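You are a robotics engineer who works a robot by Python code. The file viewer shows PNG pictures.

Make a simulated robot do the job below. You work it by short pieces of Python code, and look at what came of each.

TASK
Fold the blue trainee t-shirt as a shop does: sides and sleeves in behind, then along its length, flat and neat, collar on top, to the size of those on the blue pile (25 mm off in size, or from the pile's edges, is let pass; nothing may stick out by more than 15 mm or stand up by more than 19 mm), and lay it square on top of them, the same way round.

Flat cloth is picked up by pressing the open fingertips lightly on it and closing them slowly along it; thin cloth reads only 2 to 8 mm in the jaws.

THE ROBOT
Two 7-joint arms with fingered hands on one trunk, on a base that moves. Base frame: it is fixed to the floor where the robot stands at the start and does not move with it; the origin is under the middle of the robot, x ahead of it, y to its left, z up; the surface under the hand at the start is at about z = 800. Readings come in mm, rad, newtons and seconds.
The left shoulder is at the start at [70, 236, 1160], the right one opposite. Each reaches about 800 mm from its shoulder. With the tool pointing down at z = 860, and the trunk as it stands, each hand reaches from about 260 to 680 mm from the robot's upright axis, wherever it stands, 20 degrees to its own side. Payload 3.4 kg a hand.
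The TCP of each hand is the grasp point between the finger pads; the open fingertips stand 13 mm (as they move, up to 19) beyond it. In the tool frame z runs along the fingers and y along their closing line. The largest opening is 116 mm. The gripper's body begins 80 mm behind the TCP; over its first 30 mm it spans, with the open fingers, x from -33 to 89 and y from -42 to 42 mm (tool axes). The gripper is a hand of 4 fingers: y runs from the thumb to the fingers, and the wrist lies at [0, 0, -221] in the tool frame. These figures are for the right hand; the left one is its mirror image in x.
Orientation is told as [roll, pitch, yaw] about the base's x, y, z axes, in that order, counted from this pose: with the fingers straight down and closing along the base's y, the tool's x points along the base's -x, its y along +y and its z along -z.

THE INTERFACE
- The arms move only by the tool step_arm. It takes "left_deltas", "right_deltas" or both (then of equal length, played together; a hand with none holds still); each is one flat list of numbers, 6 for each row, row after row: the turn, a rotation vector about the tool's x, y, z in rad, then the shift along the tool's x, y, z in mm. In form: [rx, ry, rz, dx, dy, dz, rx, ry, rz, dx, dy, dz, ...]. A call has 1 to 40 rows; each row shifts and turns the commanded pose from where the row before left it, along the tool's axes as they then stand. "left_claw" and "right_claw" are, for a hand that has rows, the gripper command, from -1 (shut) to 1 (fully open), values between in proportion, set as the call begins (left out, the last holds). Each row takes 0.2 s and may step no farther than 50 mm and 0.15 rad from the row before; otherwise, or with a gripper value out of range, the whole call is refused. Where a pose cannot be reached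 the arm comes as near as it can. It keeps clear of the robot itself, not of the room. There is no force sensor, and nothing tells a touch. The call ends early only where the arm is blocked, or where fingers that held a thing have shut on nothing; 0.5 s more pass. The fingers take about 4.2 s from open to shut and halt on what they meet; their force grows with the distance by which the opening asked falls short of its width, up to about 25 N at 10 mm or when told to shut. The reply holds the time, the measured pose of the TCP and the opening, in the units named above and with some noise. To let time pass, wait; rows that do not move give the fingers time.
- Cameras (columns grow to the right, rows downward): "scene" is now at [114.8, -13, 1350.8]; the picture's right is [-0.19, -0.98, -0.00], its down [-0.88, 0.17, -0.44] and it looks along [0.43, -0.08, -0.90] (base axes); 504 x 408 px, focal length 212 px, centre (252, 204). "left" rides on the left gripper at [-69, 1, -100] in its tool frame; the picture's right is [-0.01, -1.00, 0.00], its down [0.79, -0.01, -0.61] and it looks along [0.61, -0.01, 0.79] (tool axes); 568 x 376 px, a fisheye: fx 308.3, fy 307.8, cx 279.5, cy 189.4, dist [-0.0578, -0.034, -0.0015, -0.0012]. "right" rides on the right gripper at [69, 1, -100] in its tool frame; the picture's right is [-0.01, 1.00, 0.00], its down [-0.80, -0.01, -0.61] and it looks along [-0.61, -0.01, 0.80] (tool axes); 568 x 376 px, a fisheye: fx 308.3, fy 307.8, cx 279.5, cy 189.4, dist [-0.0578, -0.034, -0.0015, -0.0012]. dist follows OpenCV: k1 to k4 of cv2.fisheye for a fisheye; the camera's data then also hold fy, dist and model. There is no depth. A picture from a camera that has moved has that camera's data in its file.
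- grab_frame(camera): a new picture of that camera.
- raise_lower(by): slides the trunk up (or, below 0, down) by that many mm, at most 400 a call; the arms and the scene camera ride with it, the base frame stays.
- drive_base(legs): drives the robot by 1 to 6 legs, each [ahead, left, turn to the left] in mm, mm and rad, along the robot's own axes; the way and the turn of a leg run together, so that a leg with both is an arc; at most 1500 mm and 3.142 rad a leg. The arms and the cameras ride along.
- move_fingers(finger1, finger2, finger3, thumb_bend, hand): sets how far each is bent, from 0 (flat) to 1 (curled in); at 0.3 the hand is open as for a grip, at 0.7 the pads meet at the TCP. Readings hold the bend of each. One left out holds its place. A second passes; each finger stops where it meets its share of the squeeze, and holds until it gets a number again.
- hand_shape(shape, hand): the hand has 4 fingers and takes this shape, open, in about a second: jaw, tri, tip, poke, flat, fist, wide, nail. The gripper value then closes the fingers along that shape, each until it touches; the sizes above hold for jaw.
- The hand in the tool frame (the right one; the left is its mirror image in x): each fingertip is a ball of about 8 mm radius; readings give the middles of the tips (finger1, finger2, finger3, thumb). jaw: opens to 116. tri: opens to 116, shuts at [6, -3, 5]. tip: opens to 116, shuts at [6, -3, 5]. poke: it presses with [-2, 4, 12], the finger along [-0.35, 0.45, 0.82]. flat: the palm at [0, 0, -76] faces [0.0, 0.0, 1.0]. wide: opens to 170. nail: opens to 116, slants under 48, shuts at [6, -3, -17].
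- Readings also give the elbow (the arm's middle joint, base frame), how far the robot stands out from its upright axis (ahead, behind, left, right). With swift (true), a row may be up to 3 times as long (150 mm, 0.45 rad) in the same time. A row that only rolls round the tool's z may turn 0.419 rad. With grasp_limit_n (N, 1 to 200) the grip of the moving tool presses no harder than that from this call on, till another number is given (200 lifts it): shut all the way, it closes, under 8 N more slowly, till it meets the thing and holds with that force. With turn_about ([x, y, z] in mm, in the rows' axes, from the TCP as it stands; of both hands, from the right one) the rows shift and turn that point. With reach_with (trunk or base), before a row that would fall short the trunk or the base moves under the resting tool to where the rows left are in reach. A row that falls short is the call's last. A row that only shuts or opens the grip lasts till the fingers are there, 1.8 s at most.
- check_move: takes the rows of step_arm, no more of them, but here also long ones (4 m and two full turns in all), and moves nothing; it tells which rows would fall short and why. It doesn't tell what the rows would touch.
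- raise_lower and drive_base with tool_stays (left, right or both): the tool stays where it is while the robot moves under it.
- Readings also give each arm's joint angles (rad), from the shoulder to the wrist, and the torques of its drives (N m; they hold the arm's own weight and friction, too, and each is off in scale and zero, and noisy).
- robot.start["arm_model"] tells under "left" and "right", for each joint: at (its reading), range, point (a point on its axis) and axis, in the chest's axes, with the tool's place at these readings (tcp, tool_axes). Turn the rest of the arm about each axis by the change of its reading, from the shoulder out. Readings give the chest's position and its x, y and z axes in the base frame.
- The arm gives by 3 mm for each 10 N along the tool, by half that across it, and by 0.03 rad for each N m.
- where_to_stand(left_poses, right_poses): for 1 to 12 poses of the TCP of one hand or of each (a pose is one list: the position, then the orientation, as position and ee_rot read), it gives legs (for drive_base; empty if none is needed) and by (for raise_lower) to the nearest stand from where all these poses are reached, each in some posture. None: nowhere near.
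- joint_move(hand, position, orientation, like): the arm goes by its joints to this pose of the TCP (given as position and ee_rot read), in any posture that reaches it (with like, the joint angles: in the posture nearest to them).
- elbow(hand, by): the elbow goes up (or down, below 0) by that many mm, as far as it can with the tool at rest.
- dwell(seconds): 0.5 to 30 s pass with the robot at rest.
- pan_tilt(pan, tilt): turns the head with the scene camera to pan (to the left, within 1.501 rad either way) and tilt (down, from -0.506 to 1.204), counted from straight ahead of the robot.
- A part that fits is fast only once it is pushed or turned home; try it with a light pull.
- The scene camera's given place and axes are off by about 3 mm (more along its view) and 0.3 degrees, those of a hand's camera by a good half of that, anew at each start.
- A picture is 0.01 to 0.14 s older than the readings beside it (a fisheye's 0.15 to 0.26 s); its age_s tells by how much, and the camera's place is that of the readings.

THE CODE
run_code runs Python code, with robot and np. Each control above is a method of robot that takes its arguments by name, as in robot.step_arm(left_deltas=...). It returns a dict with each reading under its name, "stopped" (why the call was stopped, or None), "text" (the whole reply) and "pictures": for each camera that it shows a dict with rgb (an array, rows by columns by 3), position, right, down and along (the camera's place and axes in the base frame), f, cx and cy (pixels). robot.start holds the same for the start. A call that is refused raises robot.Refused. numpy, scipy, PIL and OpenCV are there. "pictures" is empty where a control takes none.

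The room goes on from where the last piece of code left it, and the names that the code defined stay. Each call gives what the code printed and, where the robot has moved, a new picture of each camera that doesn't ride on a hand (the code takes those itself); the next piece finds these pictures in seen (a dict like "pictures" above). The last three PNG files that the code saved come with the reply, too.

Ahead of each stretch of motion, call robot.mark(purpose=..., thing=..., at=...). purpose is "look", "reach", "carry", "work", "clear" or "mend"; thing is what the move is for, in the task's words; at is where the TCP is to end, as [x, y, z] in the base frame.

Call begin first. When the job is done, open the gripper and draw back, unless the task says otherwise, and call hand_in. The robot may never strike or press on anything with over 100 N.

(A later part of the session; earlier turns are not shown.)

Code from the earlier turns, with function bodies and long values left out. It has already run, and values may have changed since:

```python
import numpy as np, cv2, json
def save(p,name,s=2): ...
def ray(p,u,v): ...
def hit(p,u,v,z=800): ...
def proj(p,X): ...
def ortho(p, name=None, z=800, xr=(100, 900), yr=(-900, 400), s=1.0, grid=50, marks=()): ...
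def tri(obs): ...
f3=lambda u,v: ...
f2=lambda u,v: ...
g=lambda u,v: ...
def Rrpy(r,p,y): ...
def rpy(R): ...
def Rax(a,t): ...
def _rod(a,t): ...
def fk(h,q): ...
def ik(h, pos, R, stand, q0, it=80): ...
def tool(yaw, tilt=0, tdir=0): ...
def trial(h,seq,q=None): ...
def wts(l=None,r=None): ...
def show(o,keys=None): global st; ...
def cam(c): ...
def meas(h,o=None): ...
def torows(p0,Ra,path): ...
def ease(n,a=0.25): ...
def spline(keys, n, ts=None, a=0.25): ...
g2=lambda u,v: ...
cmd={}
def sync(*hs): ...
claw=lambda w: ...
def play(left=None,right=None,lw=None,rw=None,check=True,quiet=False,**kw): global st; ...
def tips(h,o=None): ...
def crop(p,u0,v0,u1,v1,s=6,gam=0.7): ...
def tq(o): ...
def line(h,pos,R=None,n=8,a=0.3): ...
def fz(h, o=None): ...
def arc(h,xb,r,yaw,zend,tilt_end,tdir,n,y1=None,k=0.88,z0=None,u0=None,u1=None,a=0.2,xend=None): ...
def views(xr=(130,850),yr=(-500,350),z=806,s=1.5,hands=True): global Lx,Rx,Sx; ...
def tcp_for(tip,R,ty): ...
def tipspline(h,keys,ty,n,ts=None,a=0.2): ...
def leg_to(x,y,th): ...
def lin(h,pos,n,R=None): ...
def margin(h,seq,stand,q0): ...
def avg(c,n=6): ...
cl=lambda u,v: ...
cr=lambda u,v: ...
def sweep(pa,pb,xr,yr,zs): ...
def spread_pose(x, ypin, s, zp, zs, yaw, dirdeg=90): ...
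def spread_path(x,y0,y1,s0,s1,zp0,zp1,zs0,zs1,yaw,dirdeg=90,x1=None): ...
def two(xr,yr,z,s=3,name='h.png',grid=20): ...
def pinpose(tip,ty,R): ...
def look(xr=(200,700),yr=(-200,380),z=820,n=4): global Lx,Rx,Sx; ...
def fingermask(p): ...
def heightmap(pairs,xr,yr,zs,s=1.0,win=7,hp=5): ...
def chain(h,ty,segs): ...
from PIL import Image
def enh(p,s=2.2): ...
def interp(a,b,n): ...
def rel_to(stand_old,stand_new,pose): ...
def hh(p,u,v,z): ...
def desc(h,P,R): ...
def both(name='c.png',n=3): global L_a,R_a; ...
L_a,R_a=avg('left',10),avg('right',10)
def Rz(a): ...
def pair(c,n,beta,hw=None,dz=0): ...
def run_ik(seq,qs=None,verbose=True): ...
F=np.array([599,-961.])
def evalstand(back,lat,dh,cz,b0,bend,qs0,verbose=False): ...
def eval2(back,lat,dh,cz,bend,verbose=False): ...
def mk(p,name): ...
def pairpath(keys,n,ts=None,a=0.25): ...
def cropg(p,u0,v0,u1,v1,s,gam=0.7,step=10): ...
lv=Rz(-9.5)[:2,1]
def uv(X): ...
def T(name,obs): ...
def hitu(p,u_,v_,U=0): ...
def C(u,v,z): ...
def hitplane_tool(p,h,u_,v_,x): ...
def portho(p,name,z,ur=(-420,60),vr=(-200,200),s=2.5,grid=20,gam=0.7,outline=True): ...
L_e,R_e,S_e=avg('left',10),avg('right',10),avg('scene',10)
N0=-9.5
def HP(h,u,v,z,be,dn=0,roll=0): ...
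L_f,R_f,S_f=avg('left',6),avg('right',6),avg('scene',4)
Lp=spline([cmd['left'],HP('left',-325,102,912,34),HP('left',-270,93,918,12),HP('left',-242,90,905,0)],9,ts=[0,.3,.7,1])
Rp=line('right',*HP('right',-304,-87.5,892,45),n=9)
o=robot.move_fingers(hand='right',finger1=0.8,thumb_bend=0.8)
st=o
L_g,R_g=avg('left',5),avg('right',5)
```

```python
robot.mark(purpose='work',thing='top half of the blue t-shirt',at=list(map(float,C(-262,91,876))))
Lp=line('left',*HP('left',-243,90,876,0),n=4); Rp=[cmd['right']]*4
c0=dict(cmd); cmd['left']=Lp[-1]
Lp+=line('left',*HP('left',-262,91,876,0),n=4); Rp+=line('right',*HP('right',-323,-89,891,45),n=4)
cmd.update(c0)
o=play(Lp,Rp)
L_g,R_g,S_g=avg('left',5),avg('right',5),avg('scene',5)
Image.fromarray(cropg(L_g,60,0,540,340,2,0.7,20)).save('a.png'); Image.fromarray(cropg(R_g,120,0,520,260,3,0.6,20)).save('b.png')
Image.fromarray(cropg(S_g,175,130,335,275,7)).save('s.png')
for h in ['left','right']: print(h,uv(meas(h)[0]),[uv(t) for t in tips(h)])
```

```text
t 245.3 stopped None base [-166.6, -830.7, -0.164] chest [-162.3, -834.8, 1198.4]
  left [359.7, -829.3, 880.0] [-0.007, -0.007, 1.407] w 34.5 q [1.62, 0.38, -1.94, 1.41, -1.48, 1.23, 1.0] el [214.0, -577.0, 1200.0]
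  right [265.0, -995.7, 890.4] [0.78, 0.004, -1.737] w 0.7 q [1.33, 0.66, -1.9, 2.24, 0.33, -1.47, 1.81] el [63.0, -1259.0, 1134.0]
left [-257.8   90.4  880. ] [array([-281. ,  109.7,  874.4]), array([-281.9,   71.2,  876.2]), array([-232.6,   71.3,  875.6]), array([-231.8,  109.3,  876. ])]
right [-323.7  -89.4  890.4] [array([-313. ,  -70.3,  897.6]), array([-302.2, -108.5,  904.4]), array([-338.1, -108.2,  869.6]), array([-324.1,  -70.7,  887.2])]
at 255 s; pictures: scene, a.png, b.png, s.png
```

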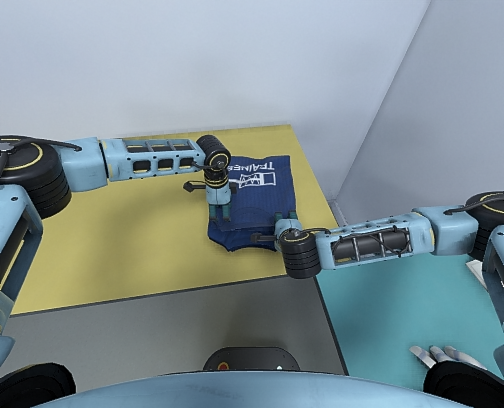

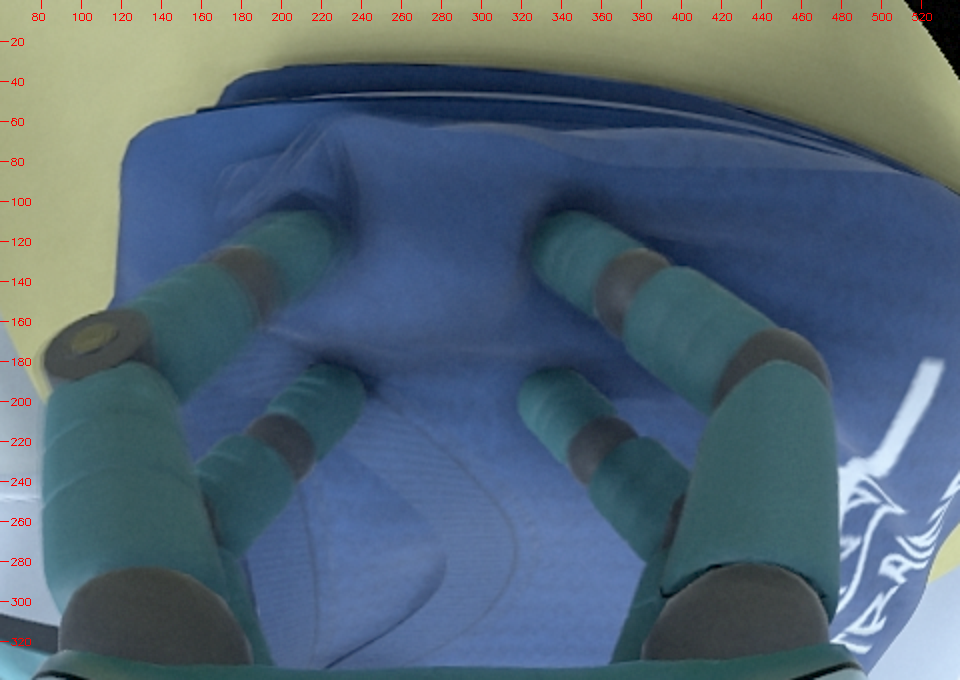

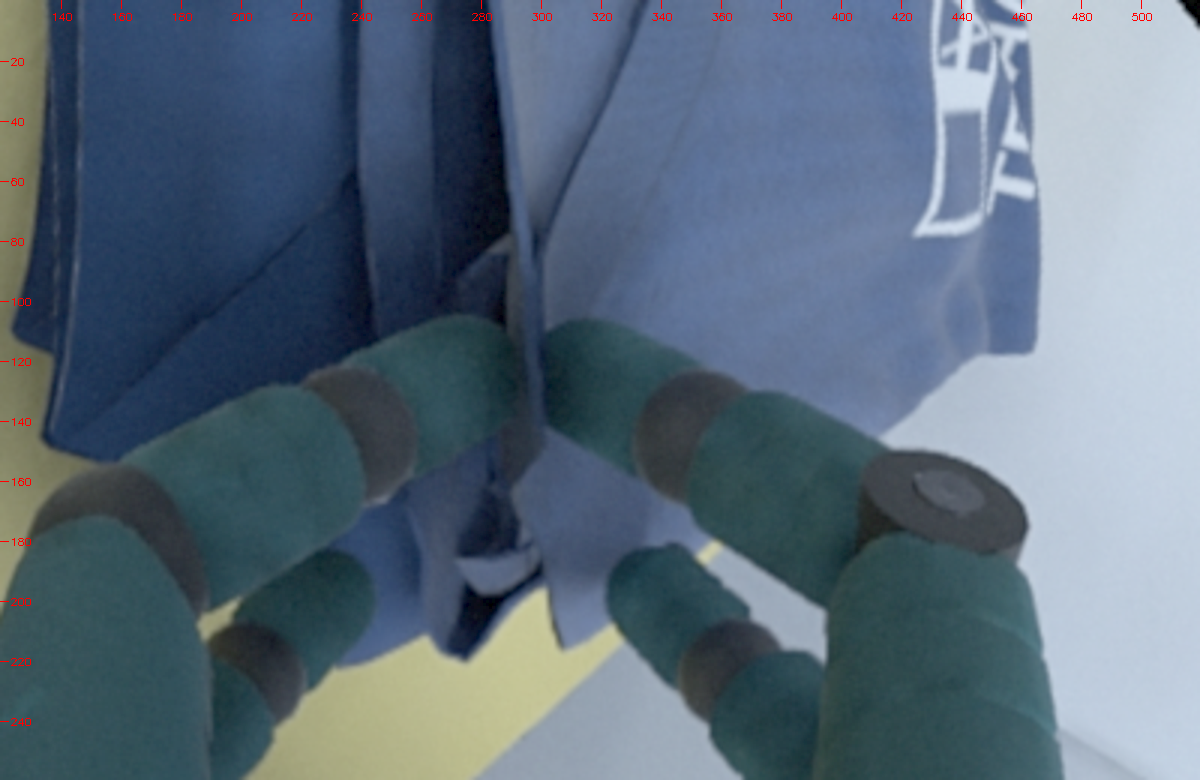

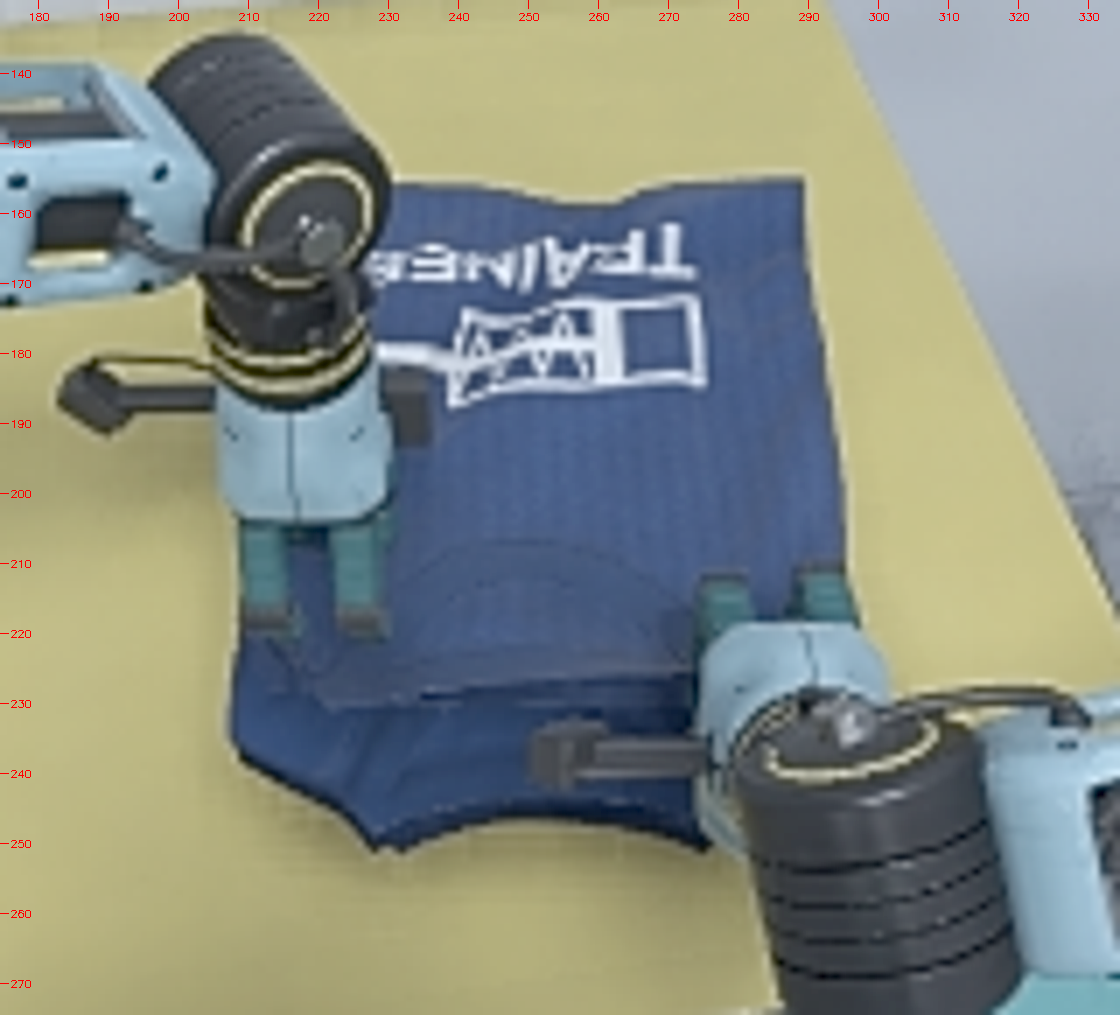

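```python
L_g2,R_g2,S_g2=avg('left',6),avg('right',6),avg('scene',8)
Image.fromarray(cropg(L_g2,80,20,400,340,4,0.7,20)).save('a.png')
portho(S_g2,'o.png',868)
T('handle near corner',[(S_g2,275,184.3),(R_g2,424,78)])
T('handle far corner',[(S_g2,274,172),(R_g2,447,73)])
T('fold right',[(S_g2,289.3,155.3),(R_g2,464,117)])
T('print box near-left',[(S_g2,239,187.5),(L_g2,481,250)])
print('tip L',uv(hit(S_g2,221,231,864)),'tip L before',uv(hit(S_f,221,231,864)))
r=robot.check_move(left_deltas=[0,0,0,0,0,0]); print(r['text'][:600])
```

```text
handle near corner [-153.   -76.6  885.8] [1.7 1.7]
handle far corner [-100.2  -75.7  892.7] [1.6 1.6]
fold right [ -30.  -134.9  909. ] [2.4 2.4]
print box near-left [-154.8   48.3  886.7] [10.2 10.2]
tip L [-322.3   93.3  864. ] tip L before [-321.3   93.8  864. ]
every row is in reach
left fingertips at the last pose, as now bent (base frame): [[335.0, -805.0, 869.0], [329.0, -843.0, 869.0], [378.0, -851.0, 869.0], [384.0, -814.0, 869.0]]
at 264 s; pictures: scene, a.png, o.png
```

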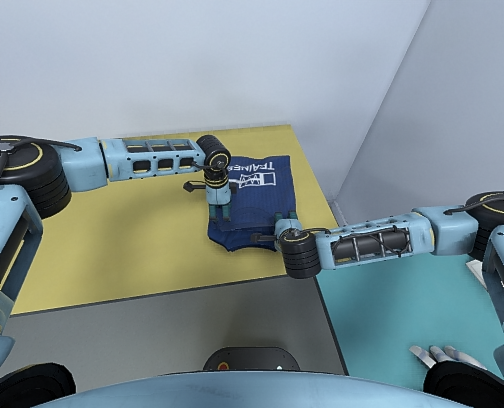

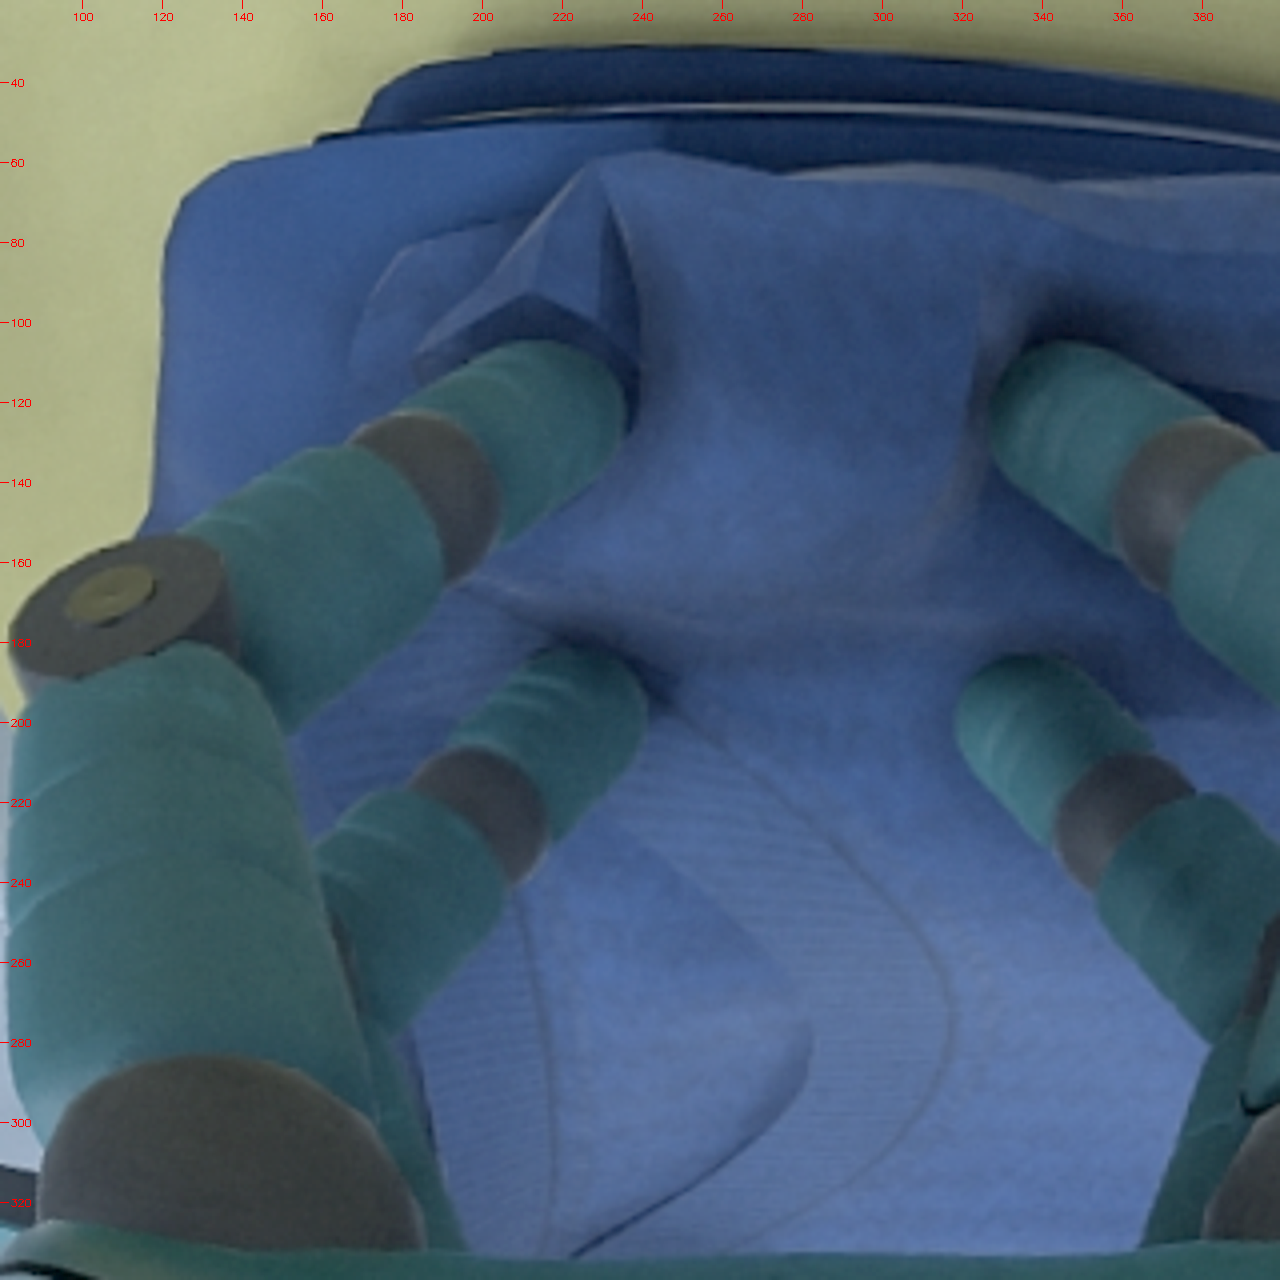

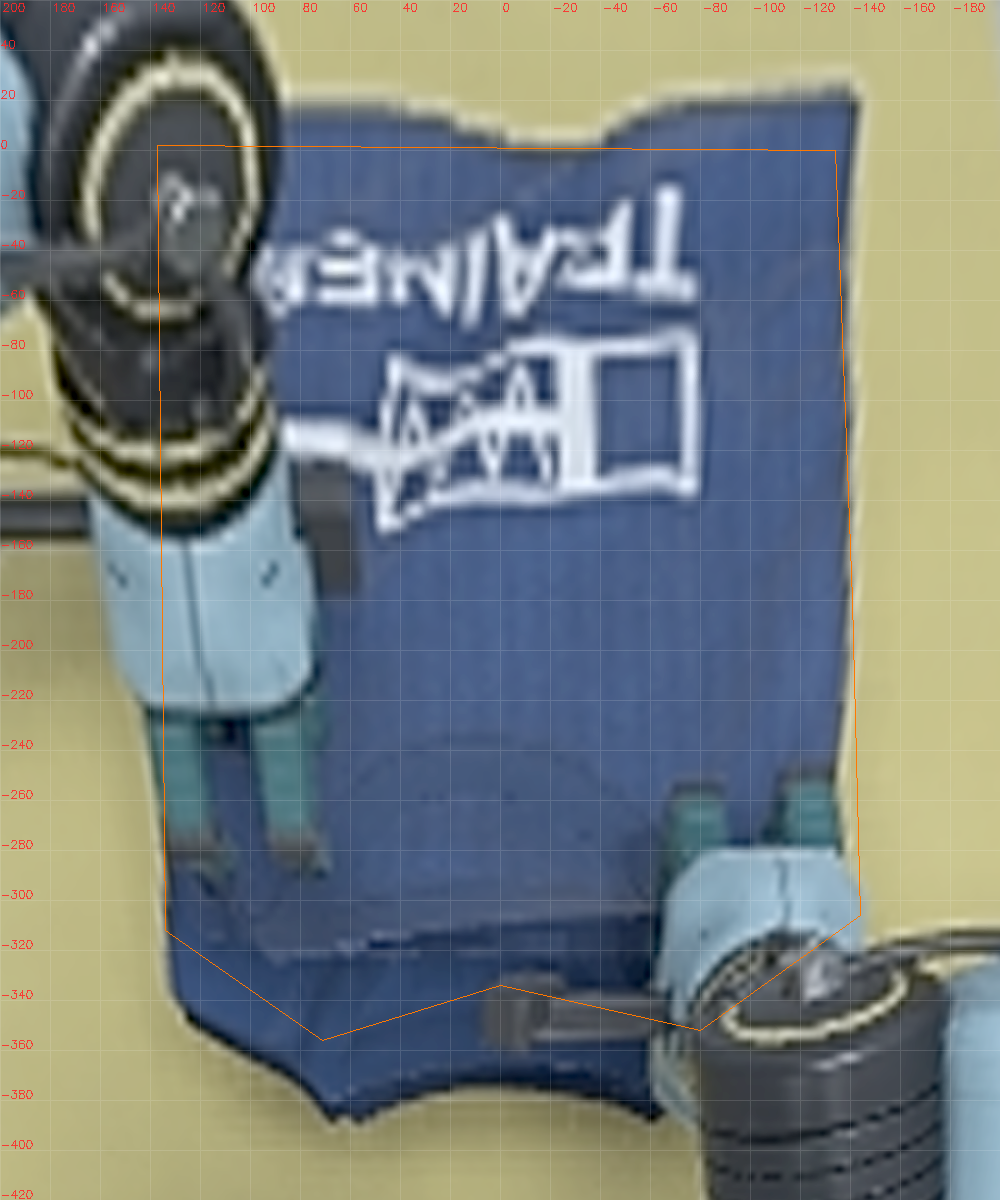

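```python
T('neck apex now',[(S_g2,247,206.7),(L_g2,318,275)])
T('inner neck apex now',[(S_g2,247,211.3),(L_g2,282,280)])
for z in [866,872,878]:
    print(z,'corner',uv(hit(L_g2,228,60,z)),'hem corner',uv(hit(L_g2,180,82,z)),'seam pt',uv(hit(L_g2,192,166,z)),'back seam',uv(hit(L_g2,207,243,z)),'band edge',uv(hit(L_g2,183,282,z)))
Image.fromarray(cropg(S_g2,200,195,300,255,12,0.6)).save('s.png')
print(st['left_joint torques'])
```

```text
neck apex now [-238.2   17.5  875. ] [1.4 1.4]
inner neck apex now [-258.5   17.   878. ] [1.2 1.2]
866 corner [-279.9  132.3  866. ] hem corner [-300.   124.4  866. ] seam pt [-299.8   84.   866. ] back seam [-299.8   32.8  866. ] band edge [-323.5   -7.8  866. ]
872 corner [-279.   133.6  872. ] hem corner [-298.   126.1  872. ] seam pt [-297.8   87.8  872. ] back seam [-297.8   39.3  872. ] band edge [-320.2    0.8  872. ]
878 corner [-278.  135.  878.] hem corner [-296.   127.9  878. ] seam pt [-295.8   91.7  878. ] back seam [-295.8   45.8  878. ] band edge [-317.     9.5  878. ]
[5.42, -0.56, 0.5, 1.91, 1.23, 1.04, 0.14]
at 264 s; pictures: s.png
```

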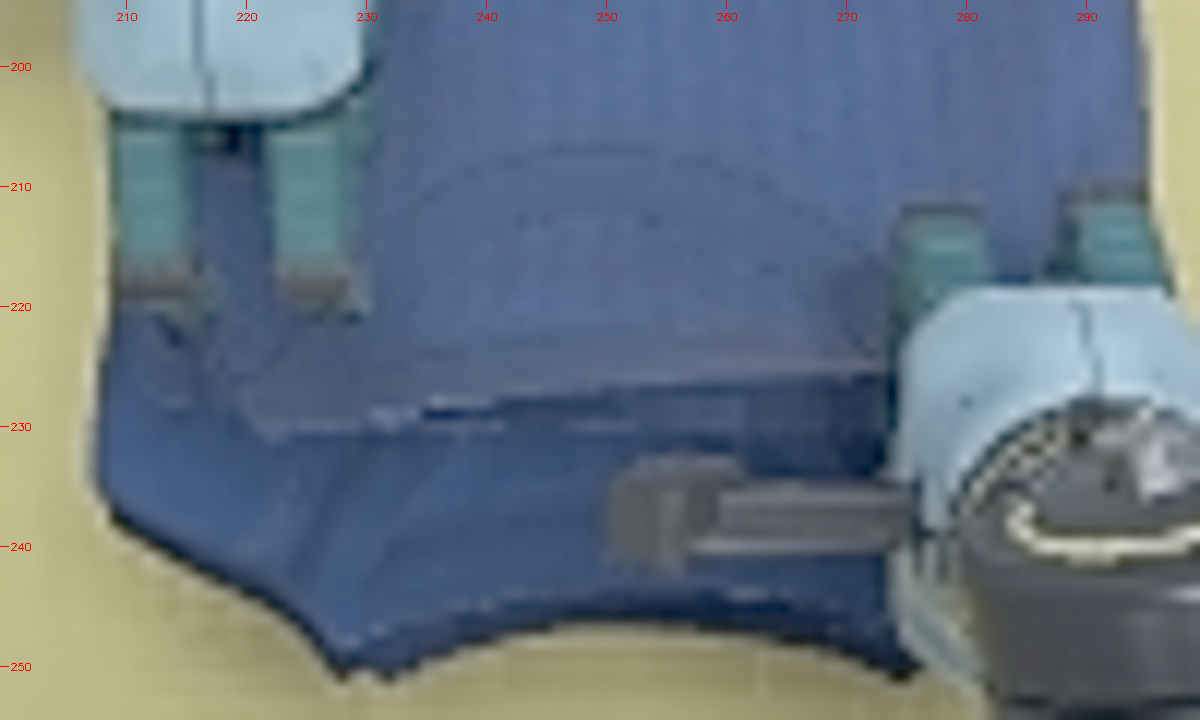

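```python
robot.mark(purpose='reach',thing='fold of the blue t-shirt',at=list(map(float,C(-10,165,925))))
Lp=spline([cmd['left'],HP('left',-258,95,915,2),HP('left',-160,130,945,22),HP('left',-20,165,925,48)],11,ts=[0,.25,.6,1])
r=robot.check_move(left_deltas=torows(*cmd['left'],Lp)); print(r['text'][:300])
if 'fall short' not in r['text']:
    o=play(Lp,None)
    L_i,R_i,S_i=avg('left',6),avg('right',4),avg('scene',6)
    Image.fromarray(cropg(L_i,0,0,568,340,2,0.7,20)).save('a.png'); Image.fromarray(cropg(S_i,175,130,335,275,7)).save('s.png')
```

```text
every row is in reach
left fingertips at the last pose, as now bent (base frame): [[598.0, -774.0, 902.0], [592.0, -811.0, 902.0], [625.0, -817.0, 939.0], [631.0, -780.0, 939.0]]
t 266.3 stopped None base [-166.6, -830.7, -0.164] chest [-161.6, -834.2, 1197.9]
  left [608.2, -794.4, 924.1] [-0.834, -0.002, 1.407] w 32.7 q [1.54, 0.32, -2.01, 0.95, -2.12, 0.61, 1.12] el [215.0, -594.1, 1179.0]
  right [265.1, -995.1, 890.7] [0.78, 0.002, -1.737] w 0.7 q [1.33, 0.66, -1.9, 2.24, 0.33, -1.47, 1.81] el [63.0, -1259.0, 1134.0]
at 266 s; pictures: scene, a.png, s.png
```

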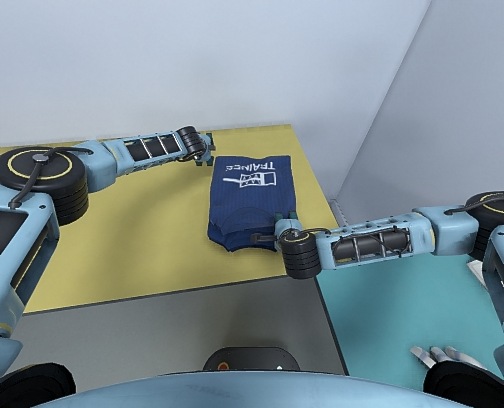

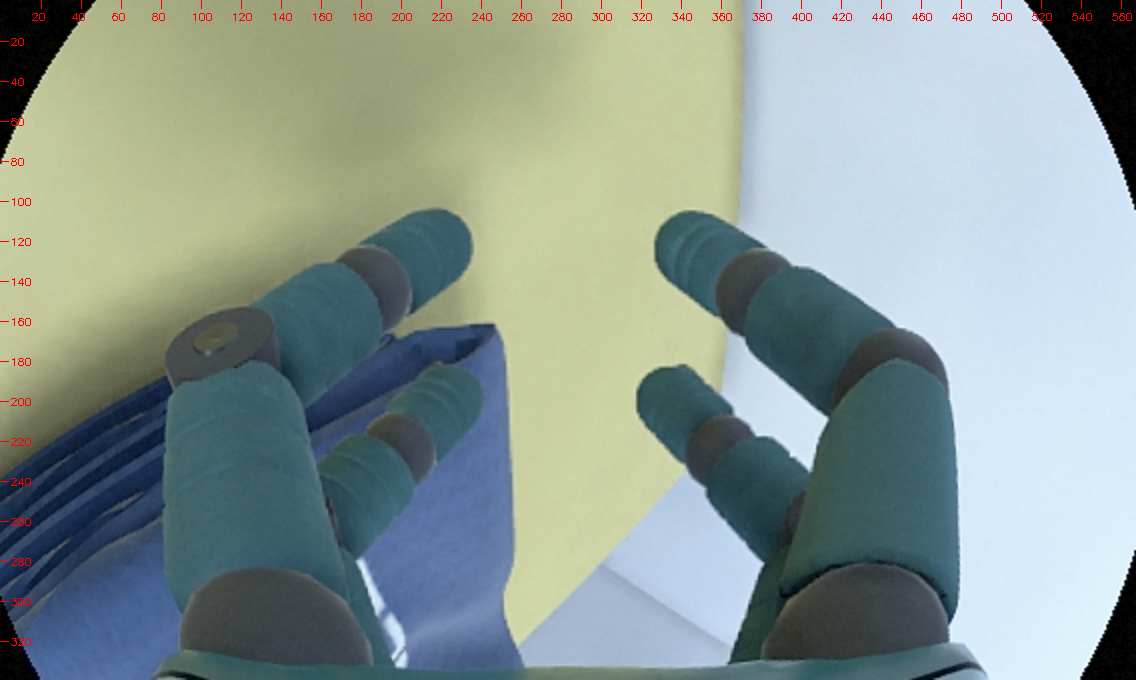

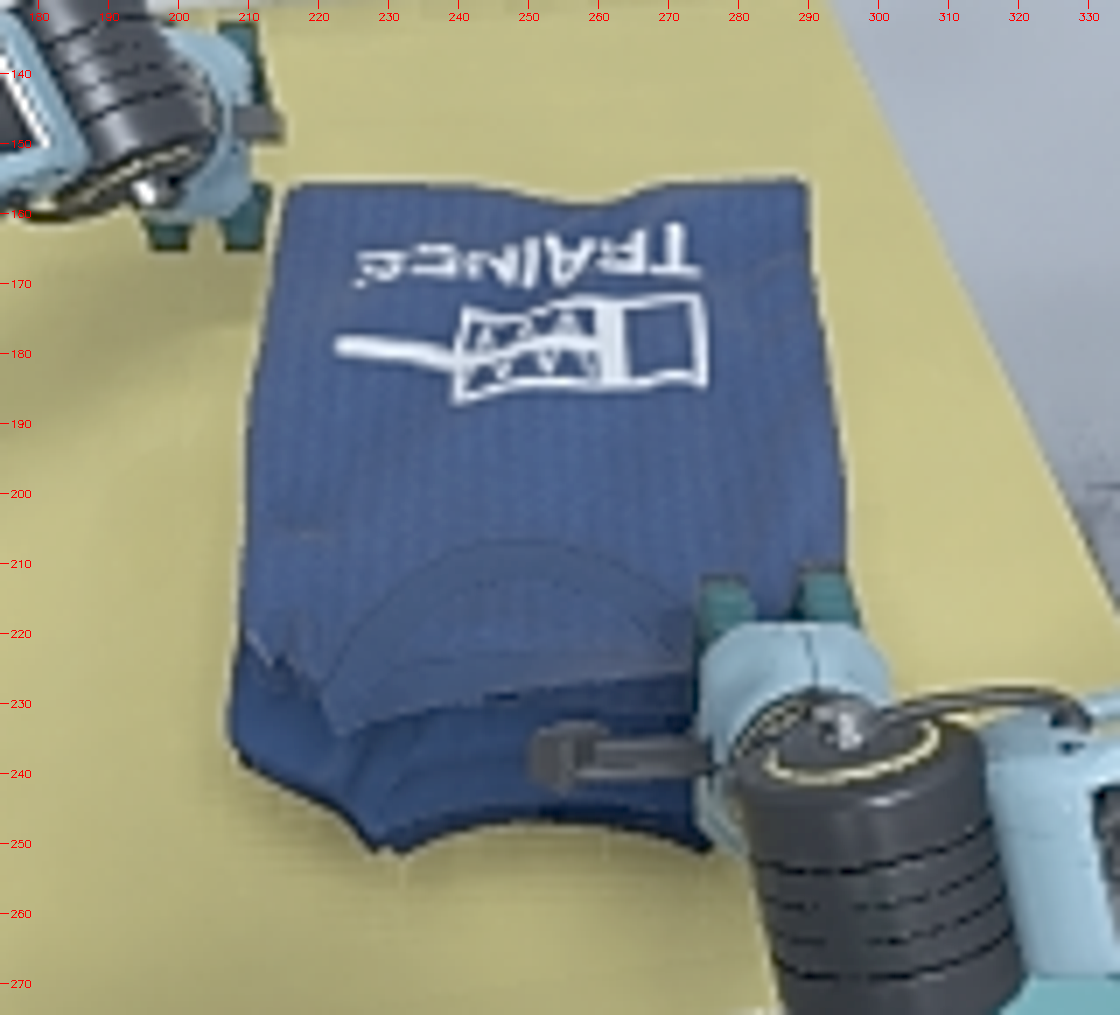

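```python
Image.fromarray(cropg(L_i,140,145,280,335,6,0.55,10)).save('a.png')
Image.fromarray(cropg(L_i,0,180,110,335,7,0.55,10)).save('b.png')
T('fold left',[(S_i,215.8,156.3),(L_i,247,161.5)])
T('fold left (3 views)',[(S_e,216,156),(L_e,493,46),(L_i,247,161.5)])
T('notch',[(S_i,259,158.7),(L_i,251,298)])
for v_ in [135,142]:
    def hv(p,a,b_,V):
        o_=p['position']; r=ray(p,a,b_); r=r if np.ndim(r)==1 else r[-1]
        t=(V-(o_[:2]-F)@lv)/(r[:2]@lv); return uv(o_+t*r)
    print(v_,[hv(L_i,*a,v_) for a in [(247,161.5),(215,163),(195,167),(228,180),(255,280)]])
print(uv(L_i['position']))
```

```text
fold left [  2.6 142.4 879.5] [1.6 1.6]
fold left (3 views) [  3.7 140.2 880.1] [2.1 3.1 1.4]
notch [  9.8 -23.8 862.2] [1.3 1.3]
135 [array([ 11.1, 135. , 872.1]), array([ -3.1, 135. , 858.7]), array([-14.2, 135. , 852.8]), array([ -9.3, 135. , 878.4]), array([-46.3, 135. , 937.6])]
142 [array([  3.7, 142. , 880.6]), array([ -9.5, 142. , 868.1]), array([-19.8, 142. , 862.7]), array([-15.2, 142. , 886.5]), array([-49.6, 142. , 941.4])]
[-93.  233.5 991.7]
at 266 s; pictures: a.png, b.png
```

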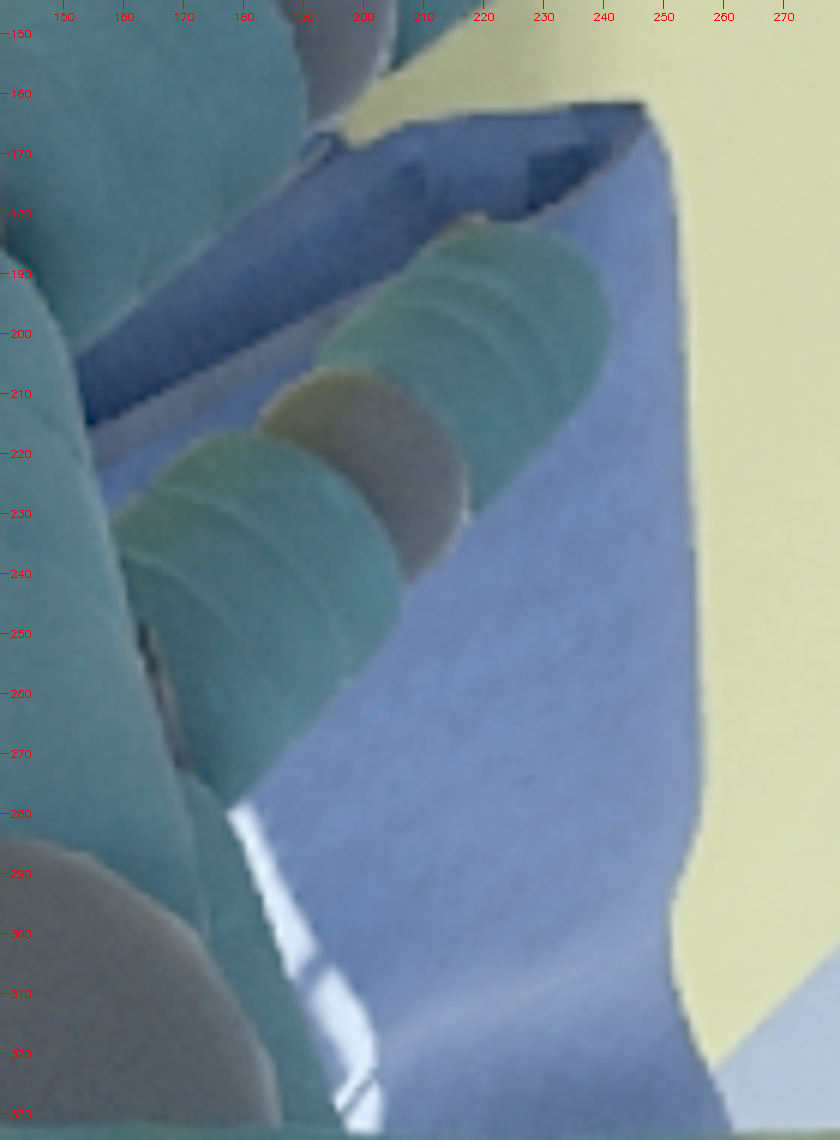

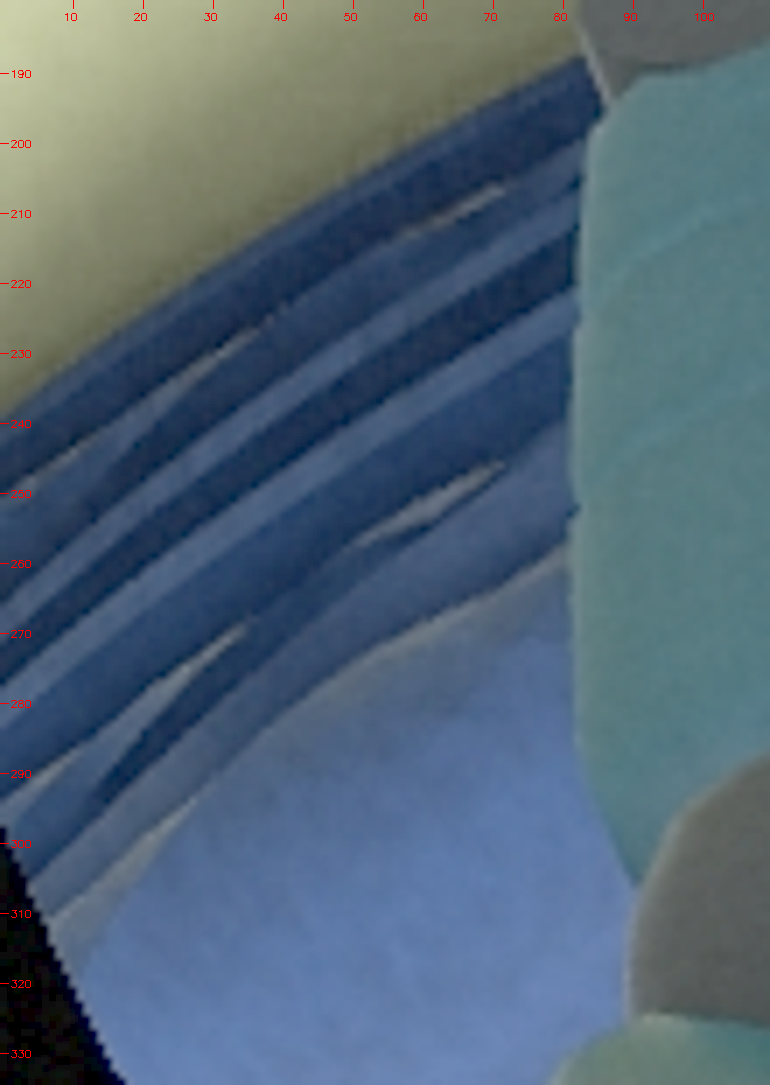

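```python
robot.mark(purpose='work',thing='collar of the blue t-shirt',at=list(map(float,C(-342,-93,891))))
o=play(None,line('right',*HP('right',-342,-93,891.5,45),n=5))
L_j,R_j,S_j=avg('left',4),avg('right',6),avg('scene',6)
Image.fromarray(cropg(L_j,0,100,400,340,3,0.7,20)).save('a.png'); Image.fromarray(cropg(R_j,140,0,520,260,3,0.6,20)).save('b.png'); Image.fromarray(cropg(S_j,175,130,335,275,7)).save('s.png')
```

```text
t 267.8 stopped None base [-166.6, -830.7, -0.164] chest [-161.7, -834.2, 1197.9]
  left [608.2, -794.7, 923.6] [-0.836, -0.002, 1.407] w 32.7 q [1.54, 0.32, -2.01, 0.95, -2.13, 0.61, 1.12] el [215.0, -594.0, 1178.0]
  right [245.8, -996.3, 891.0] [0.78, 0.002, -1.737] w 0.7 q [1.31, 0.69, -1.91, 2.3, 0.3, -1.51, 1.83] el [58.0, -1263.0, 1130.0]
at 268 s; pictures: scene, a.png, b.png, s.png
```

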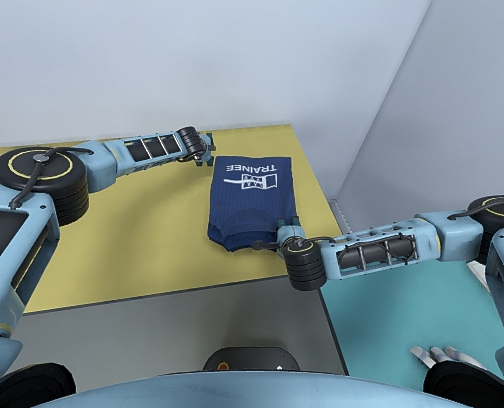

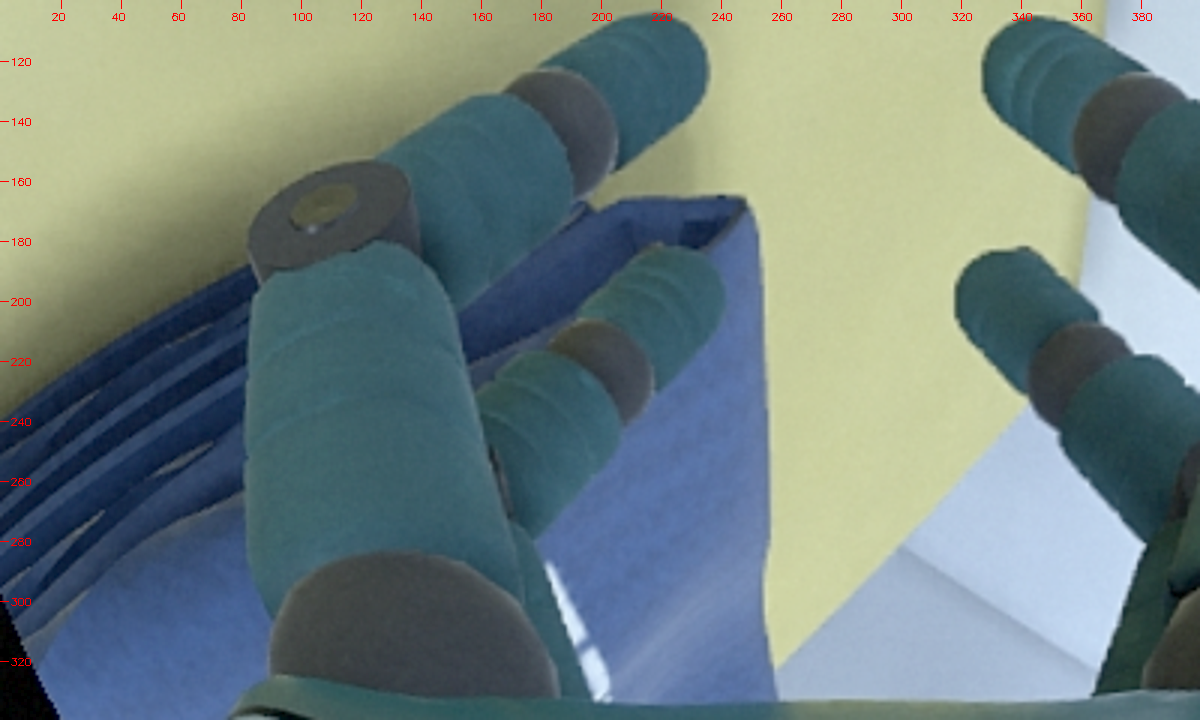

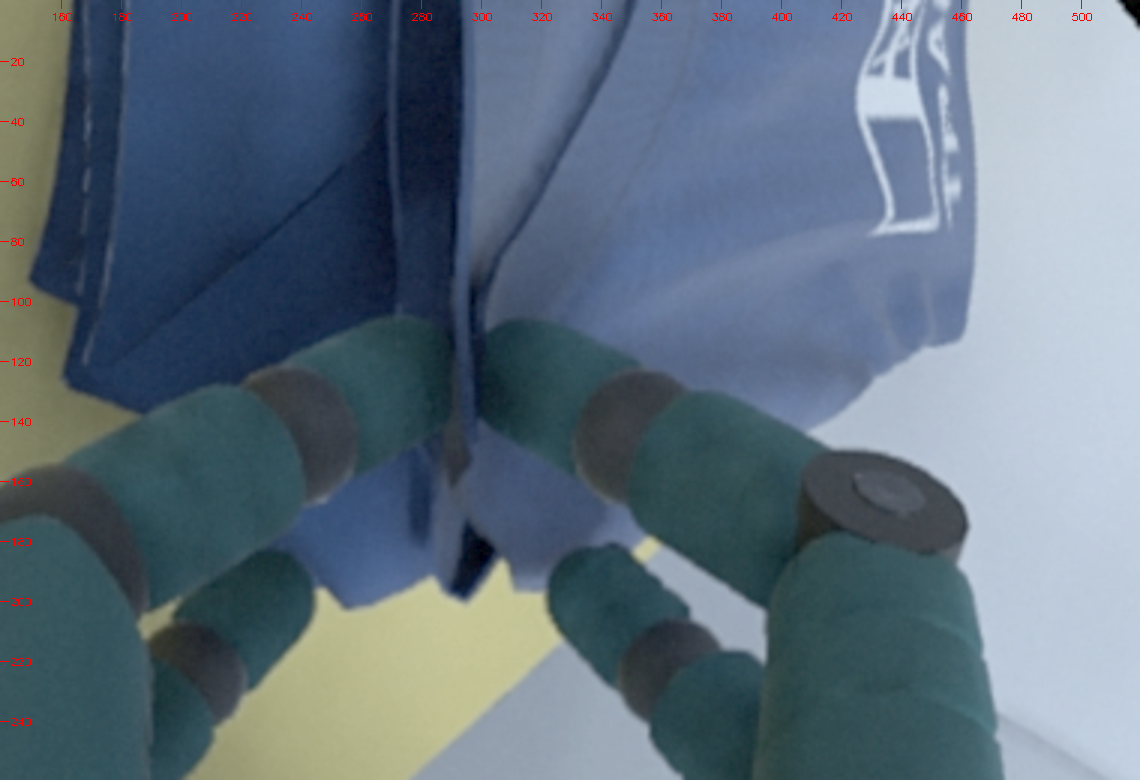

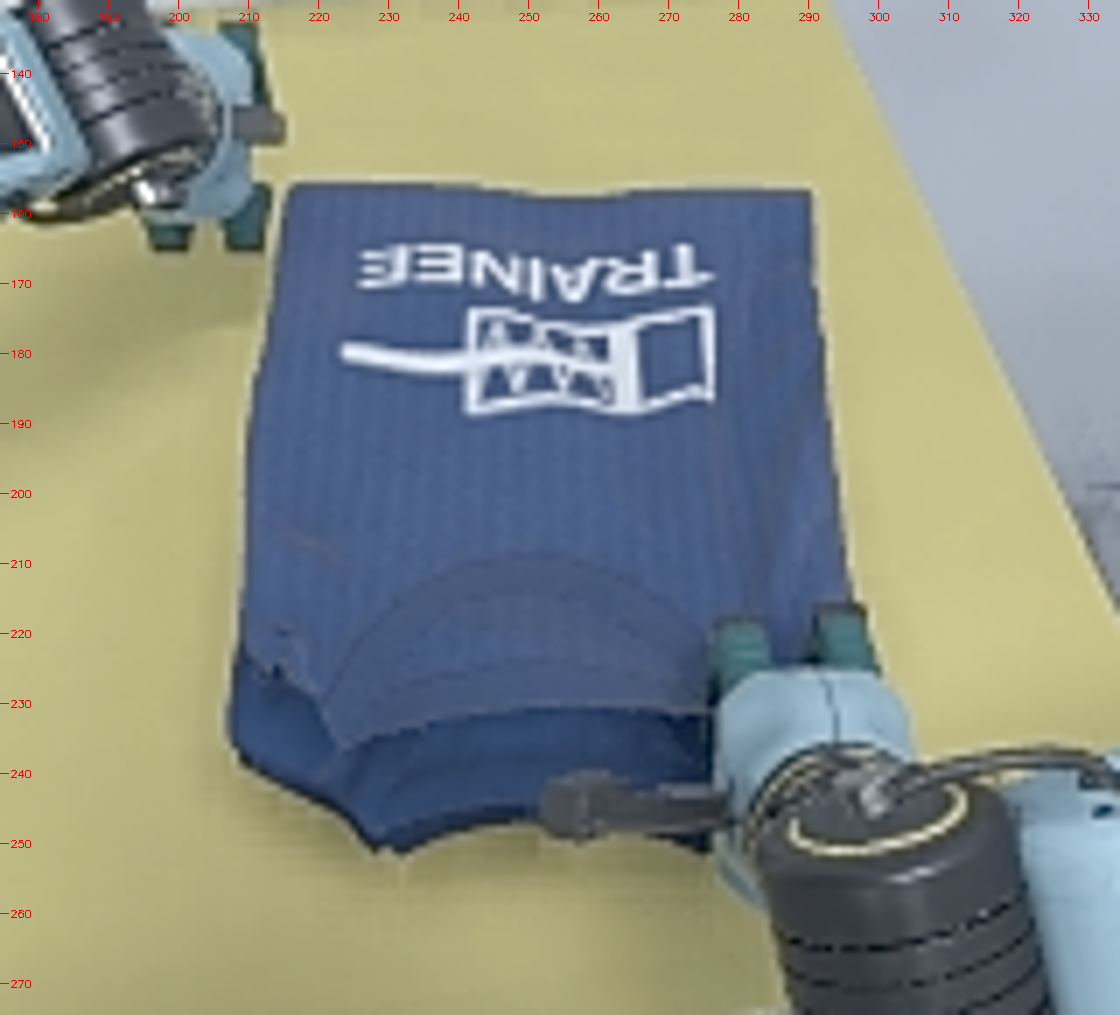

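```python
T('fold right',[(S_j,290.3,156.8),(R_j,460,112)])
T('fold left',[(S_j,216,156),(L_j,248,165.5)])
T('handle near corner',[(S_j,276.3,187),(R_j,429,78)])
T('handle far corner',[(S_j,276,173.5),(R_j,452,76)])
T('bar near',[(S_j,264.5,188.3),(R_j,425,39)])
T('T foot',[(S_j,273,165),(R_j,459,66)])
T('hem corner R',[(R_g2,274,219),(R_j,294,200)])
print('tip L',[uv(hit(S_j,222.7,237,z)) for z in (860,866,872)],'shoulder L',uv(hit(S_j,209.5,222.5,868)))
print('left side',[uv(hit(S_j,*p,875)) for p in [(213.3,170),(210.5,187),(209,210)]],'right side',[uv(hit(S_j,*p,880)) for p in [(291,170),(293,187),(295.5,210)]])
print('pile',[uv(hit(S_j,*p)) for p in [(207,233.5,848),(228,251,822),(227,247.5,842)]])
portho(S_j,'o.png',876);
```

```text
fold right [ -26.9 -140.6  898.9] [3.5 3.5]
fold left [  1.2 141.2 881.7] [1.3 1.3]
handle near corner [-168.6  -79.3  889.5] [2.2 2.2]
handle far corner [-112.7  -81.5  897.2] [2.3 2.3]
bar near [-167.1  -43.7  881.4] [4.9 4.9]
T foot [-65.2 -74.9 893.7] [3.1 3.1]
hem corner R [-299.2 -150.1  859.4] [0.2 0.2]
tip L [array([-339.2,   87.2,  860. ]), array([-342.6,   86.3,  866. ]), array([-346. ,   85.3,  872. ])] shoulder L [-294.4  130.2  868. ]
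left side [array([-71.5, 144.2, 875. ]), array([-155.6,  143.7,  875. ]), array([-252.8,  136.1,  875. ])] right side [array([ -75.5, -137.2,  880. ]), array([-158.8, -134.9,  880. ]), array([-255.1, -131.5,  880. ])]
pile [array([-320.8,  137.5,  848. ]), array([-365. ,   73.3,  822. ]), array([-363.6,   74.5,  842. ])]
at 268 s; pictures: o.png
```

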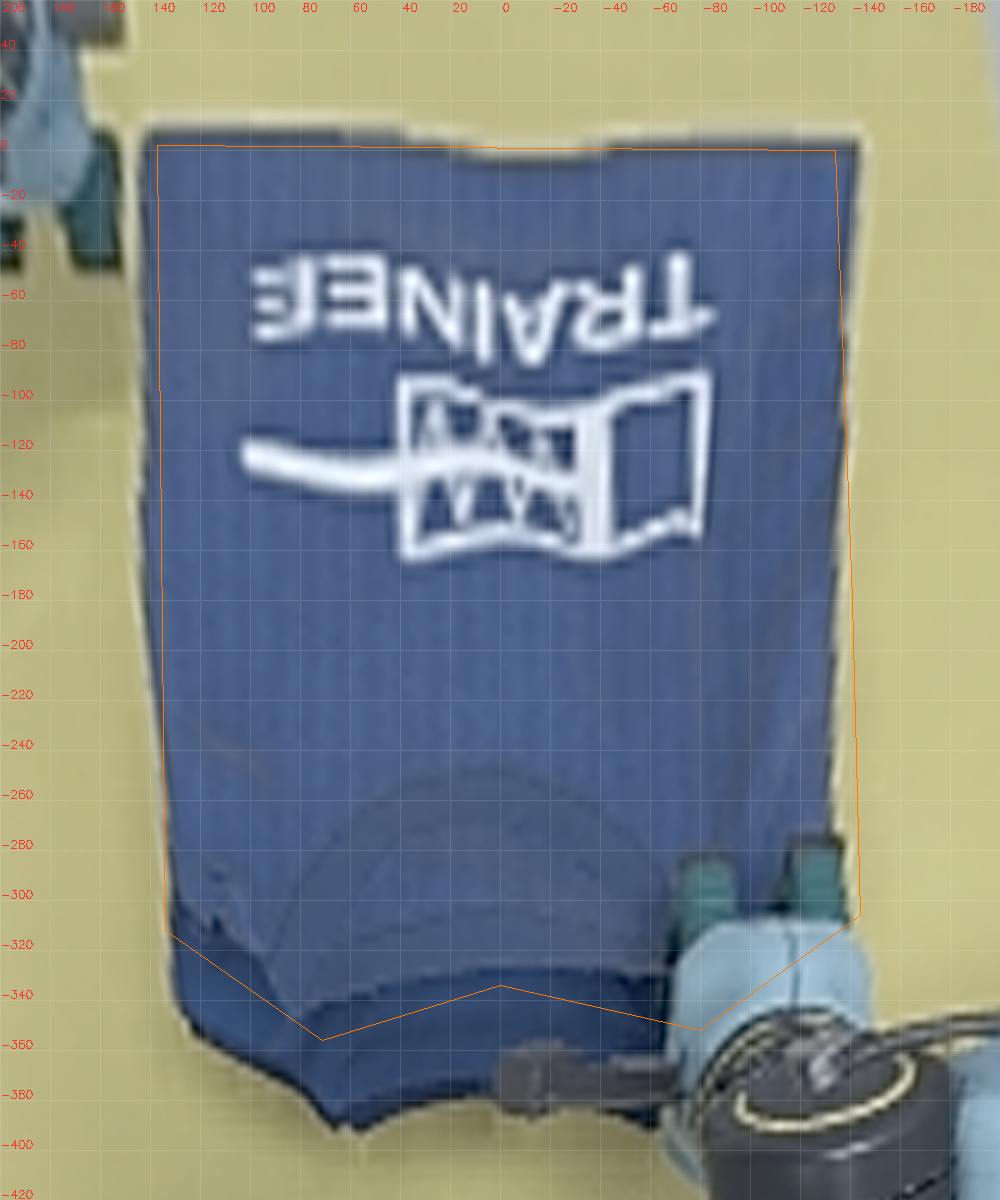

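```python
robot.mark(purpose='clear',thing='collar of the blue t-shirt',at=list(map(float,C(-375,-95,905))))
Rp=[HP('right',-342,-93,891.5,45),HP('right',-342,-93,892,45),HP('right',-343,-93,893,45),HP('right',-347,-93,894,44),HP('right',-357,-94,895,42),HP('right',-370,-95,900,38),HP('right',-376,-96,916,32)]
c0=dict(cmd); cmd['right']=Rp[-1]
Rp+=spline([cmd['right'],HP('right',-355,-98,942,22),HP('right',-285,-101,950,10),HP('right',-215,-103,940,0)],8,a=0.15)
cmd.update(c0)
Lp=spline([cmd['left'],HP('left',-70,148,945,34),HP('left',-145,122,948,16),HP('left',-205,105,940,0)],15)
o=play(Lp,Rp,40,40)
robot.mark(purpose='reach',thing='fold of the blue t-shirt',at=list(map(float,C(-55,-103,940))))
o=robot.drive_base(legs=[[160,0,0]]); st=o; show(o); sync('left','right')
for h in ['left','right']: print(h,uv(meas(h)[0]))
S_k=avg('scene',6); both('a.png',4); L_k,R_k=L_a,R_a
Image.fromarray(cropg(S_k,160,140,345,340,6)).save('s.png')
```

```text
t 271.5 stopped None base [-166.6, -830.7, -0.164] chest [-161.3, -834.2, 1198.0]
  left [415.2, -823.9, 938.8] [-0.004, 0.0, 1.407] w 38.6 q [1.67, 0.32, -1.86, 1.14, -1.38, 1.37, 0.79] el [215.0, -595.0, 1216.0]
  right [369.2, -1026.4, 939.5] [0.0, 0.005, -1.735] w 38.9 q [1.48, 0.4, -1.54, 1.25, 1.49, -1.53, 0.85] el [113.0, -1198.0, 1174.0]
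t 273.5 stopped None base [-9.3, -855.4, -0.16] chest [-4.8, -859.2, 1198.0]
  left [571.7, -848.8, 937.4] [0.0, 0.0, 1.407] w 38.6 q [1.66, 0.31, -1.86, 1.14, -1.38, 1.37, 0.79] el [370.0, -621.0, 1215.0]
  right [525.5, -1051.4, 938.3] [-0.004, 0.005, -1.735] w 38.9 q [1.48, 0.39, -1.54, 1.24, 1.49, -1.54, 0.85] el [268.0, -1222.0, 1174.0]
left [-45.4 106.2 937.4]
right [ -57.6 -101.3  938.3]
at 274 s; pictures: scene, a.png, s.png
```

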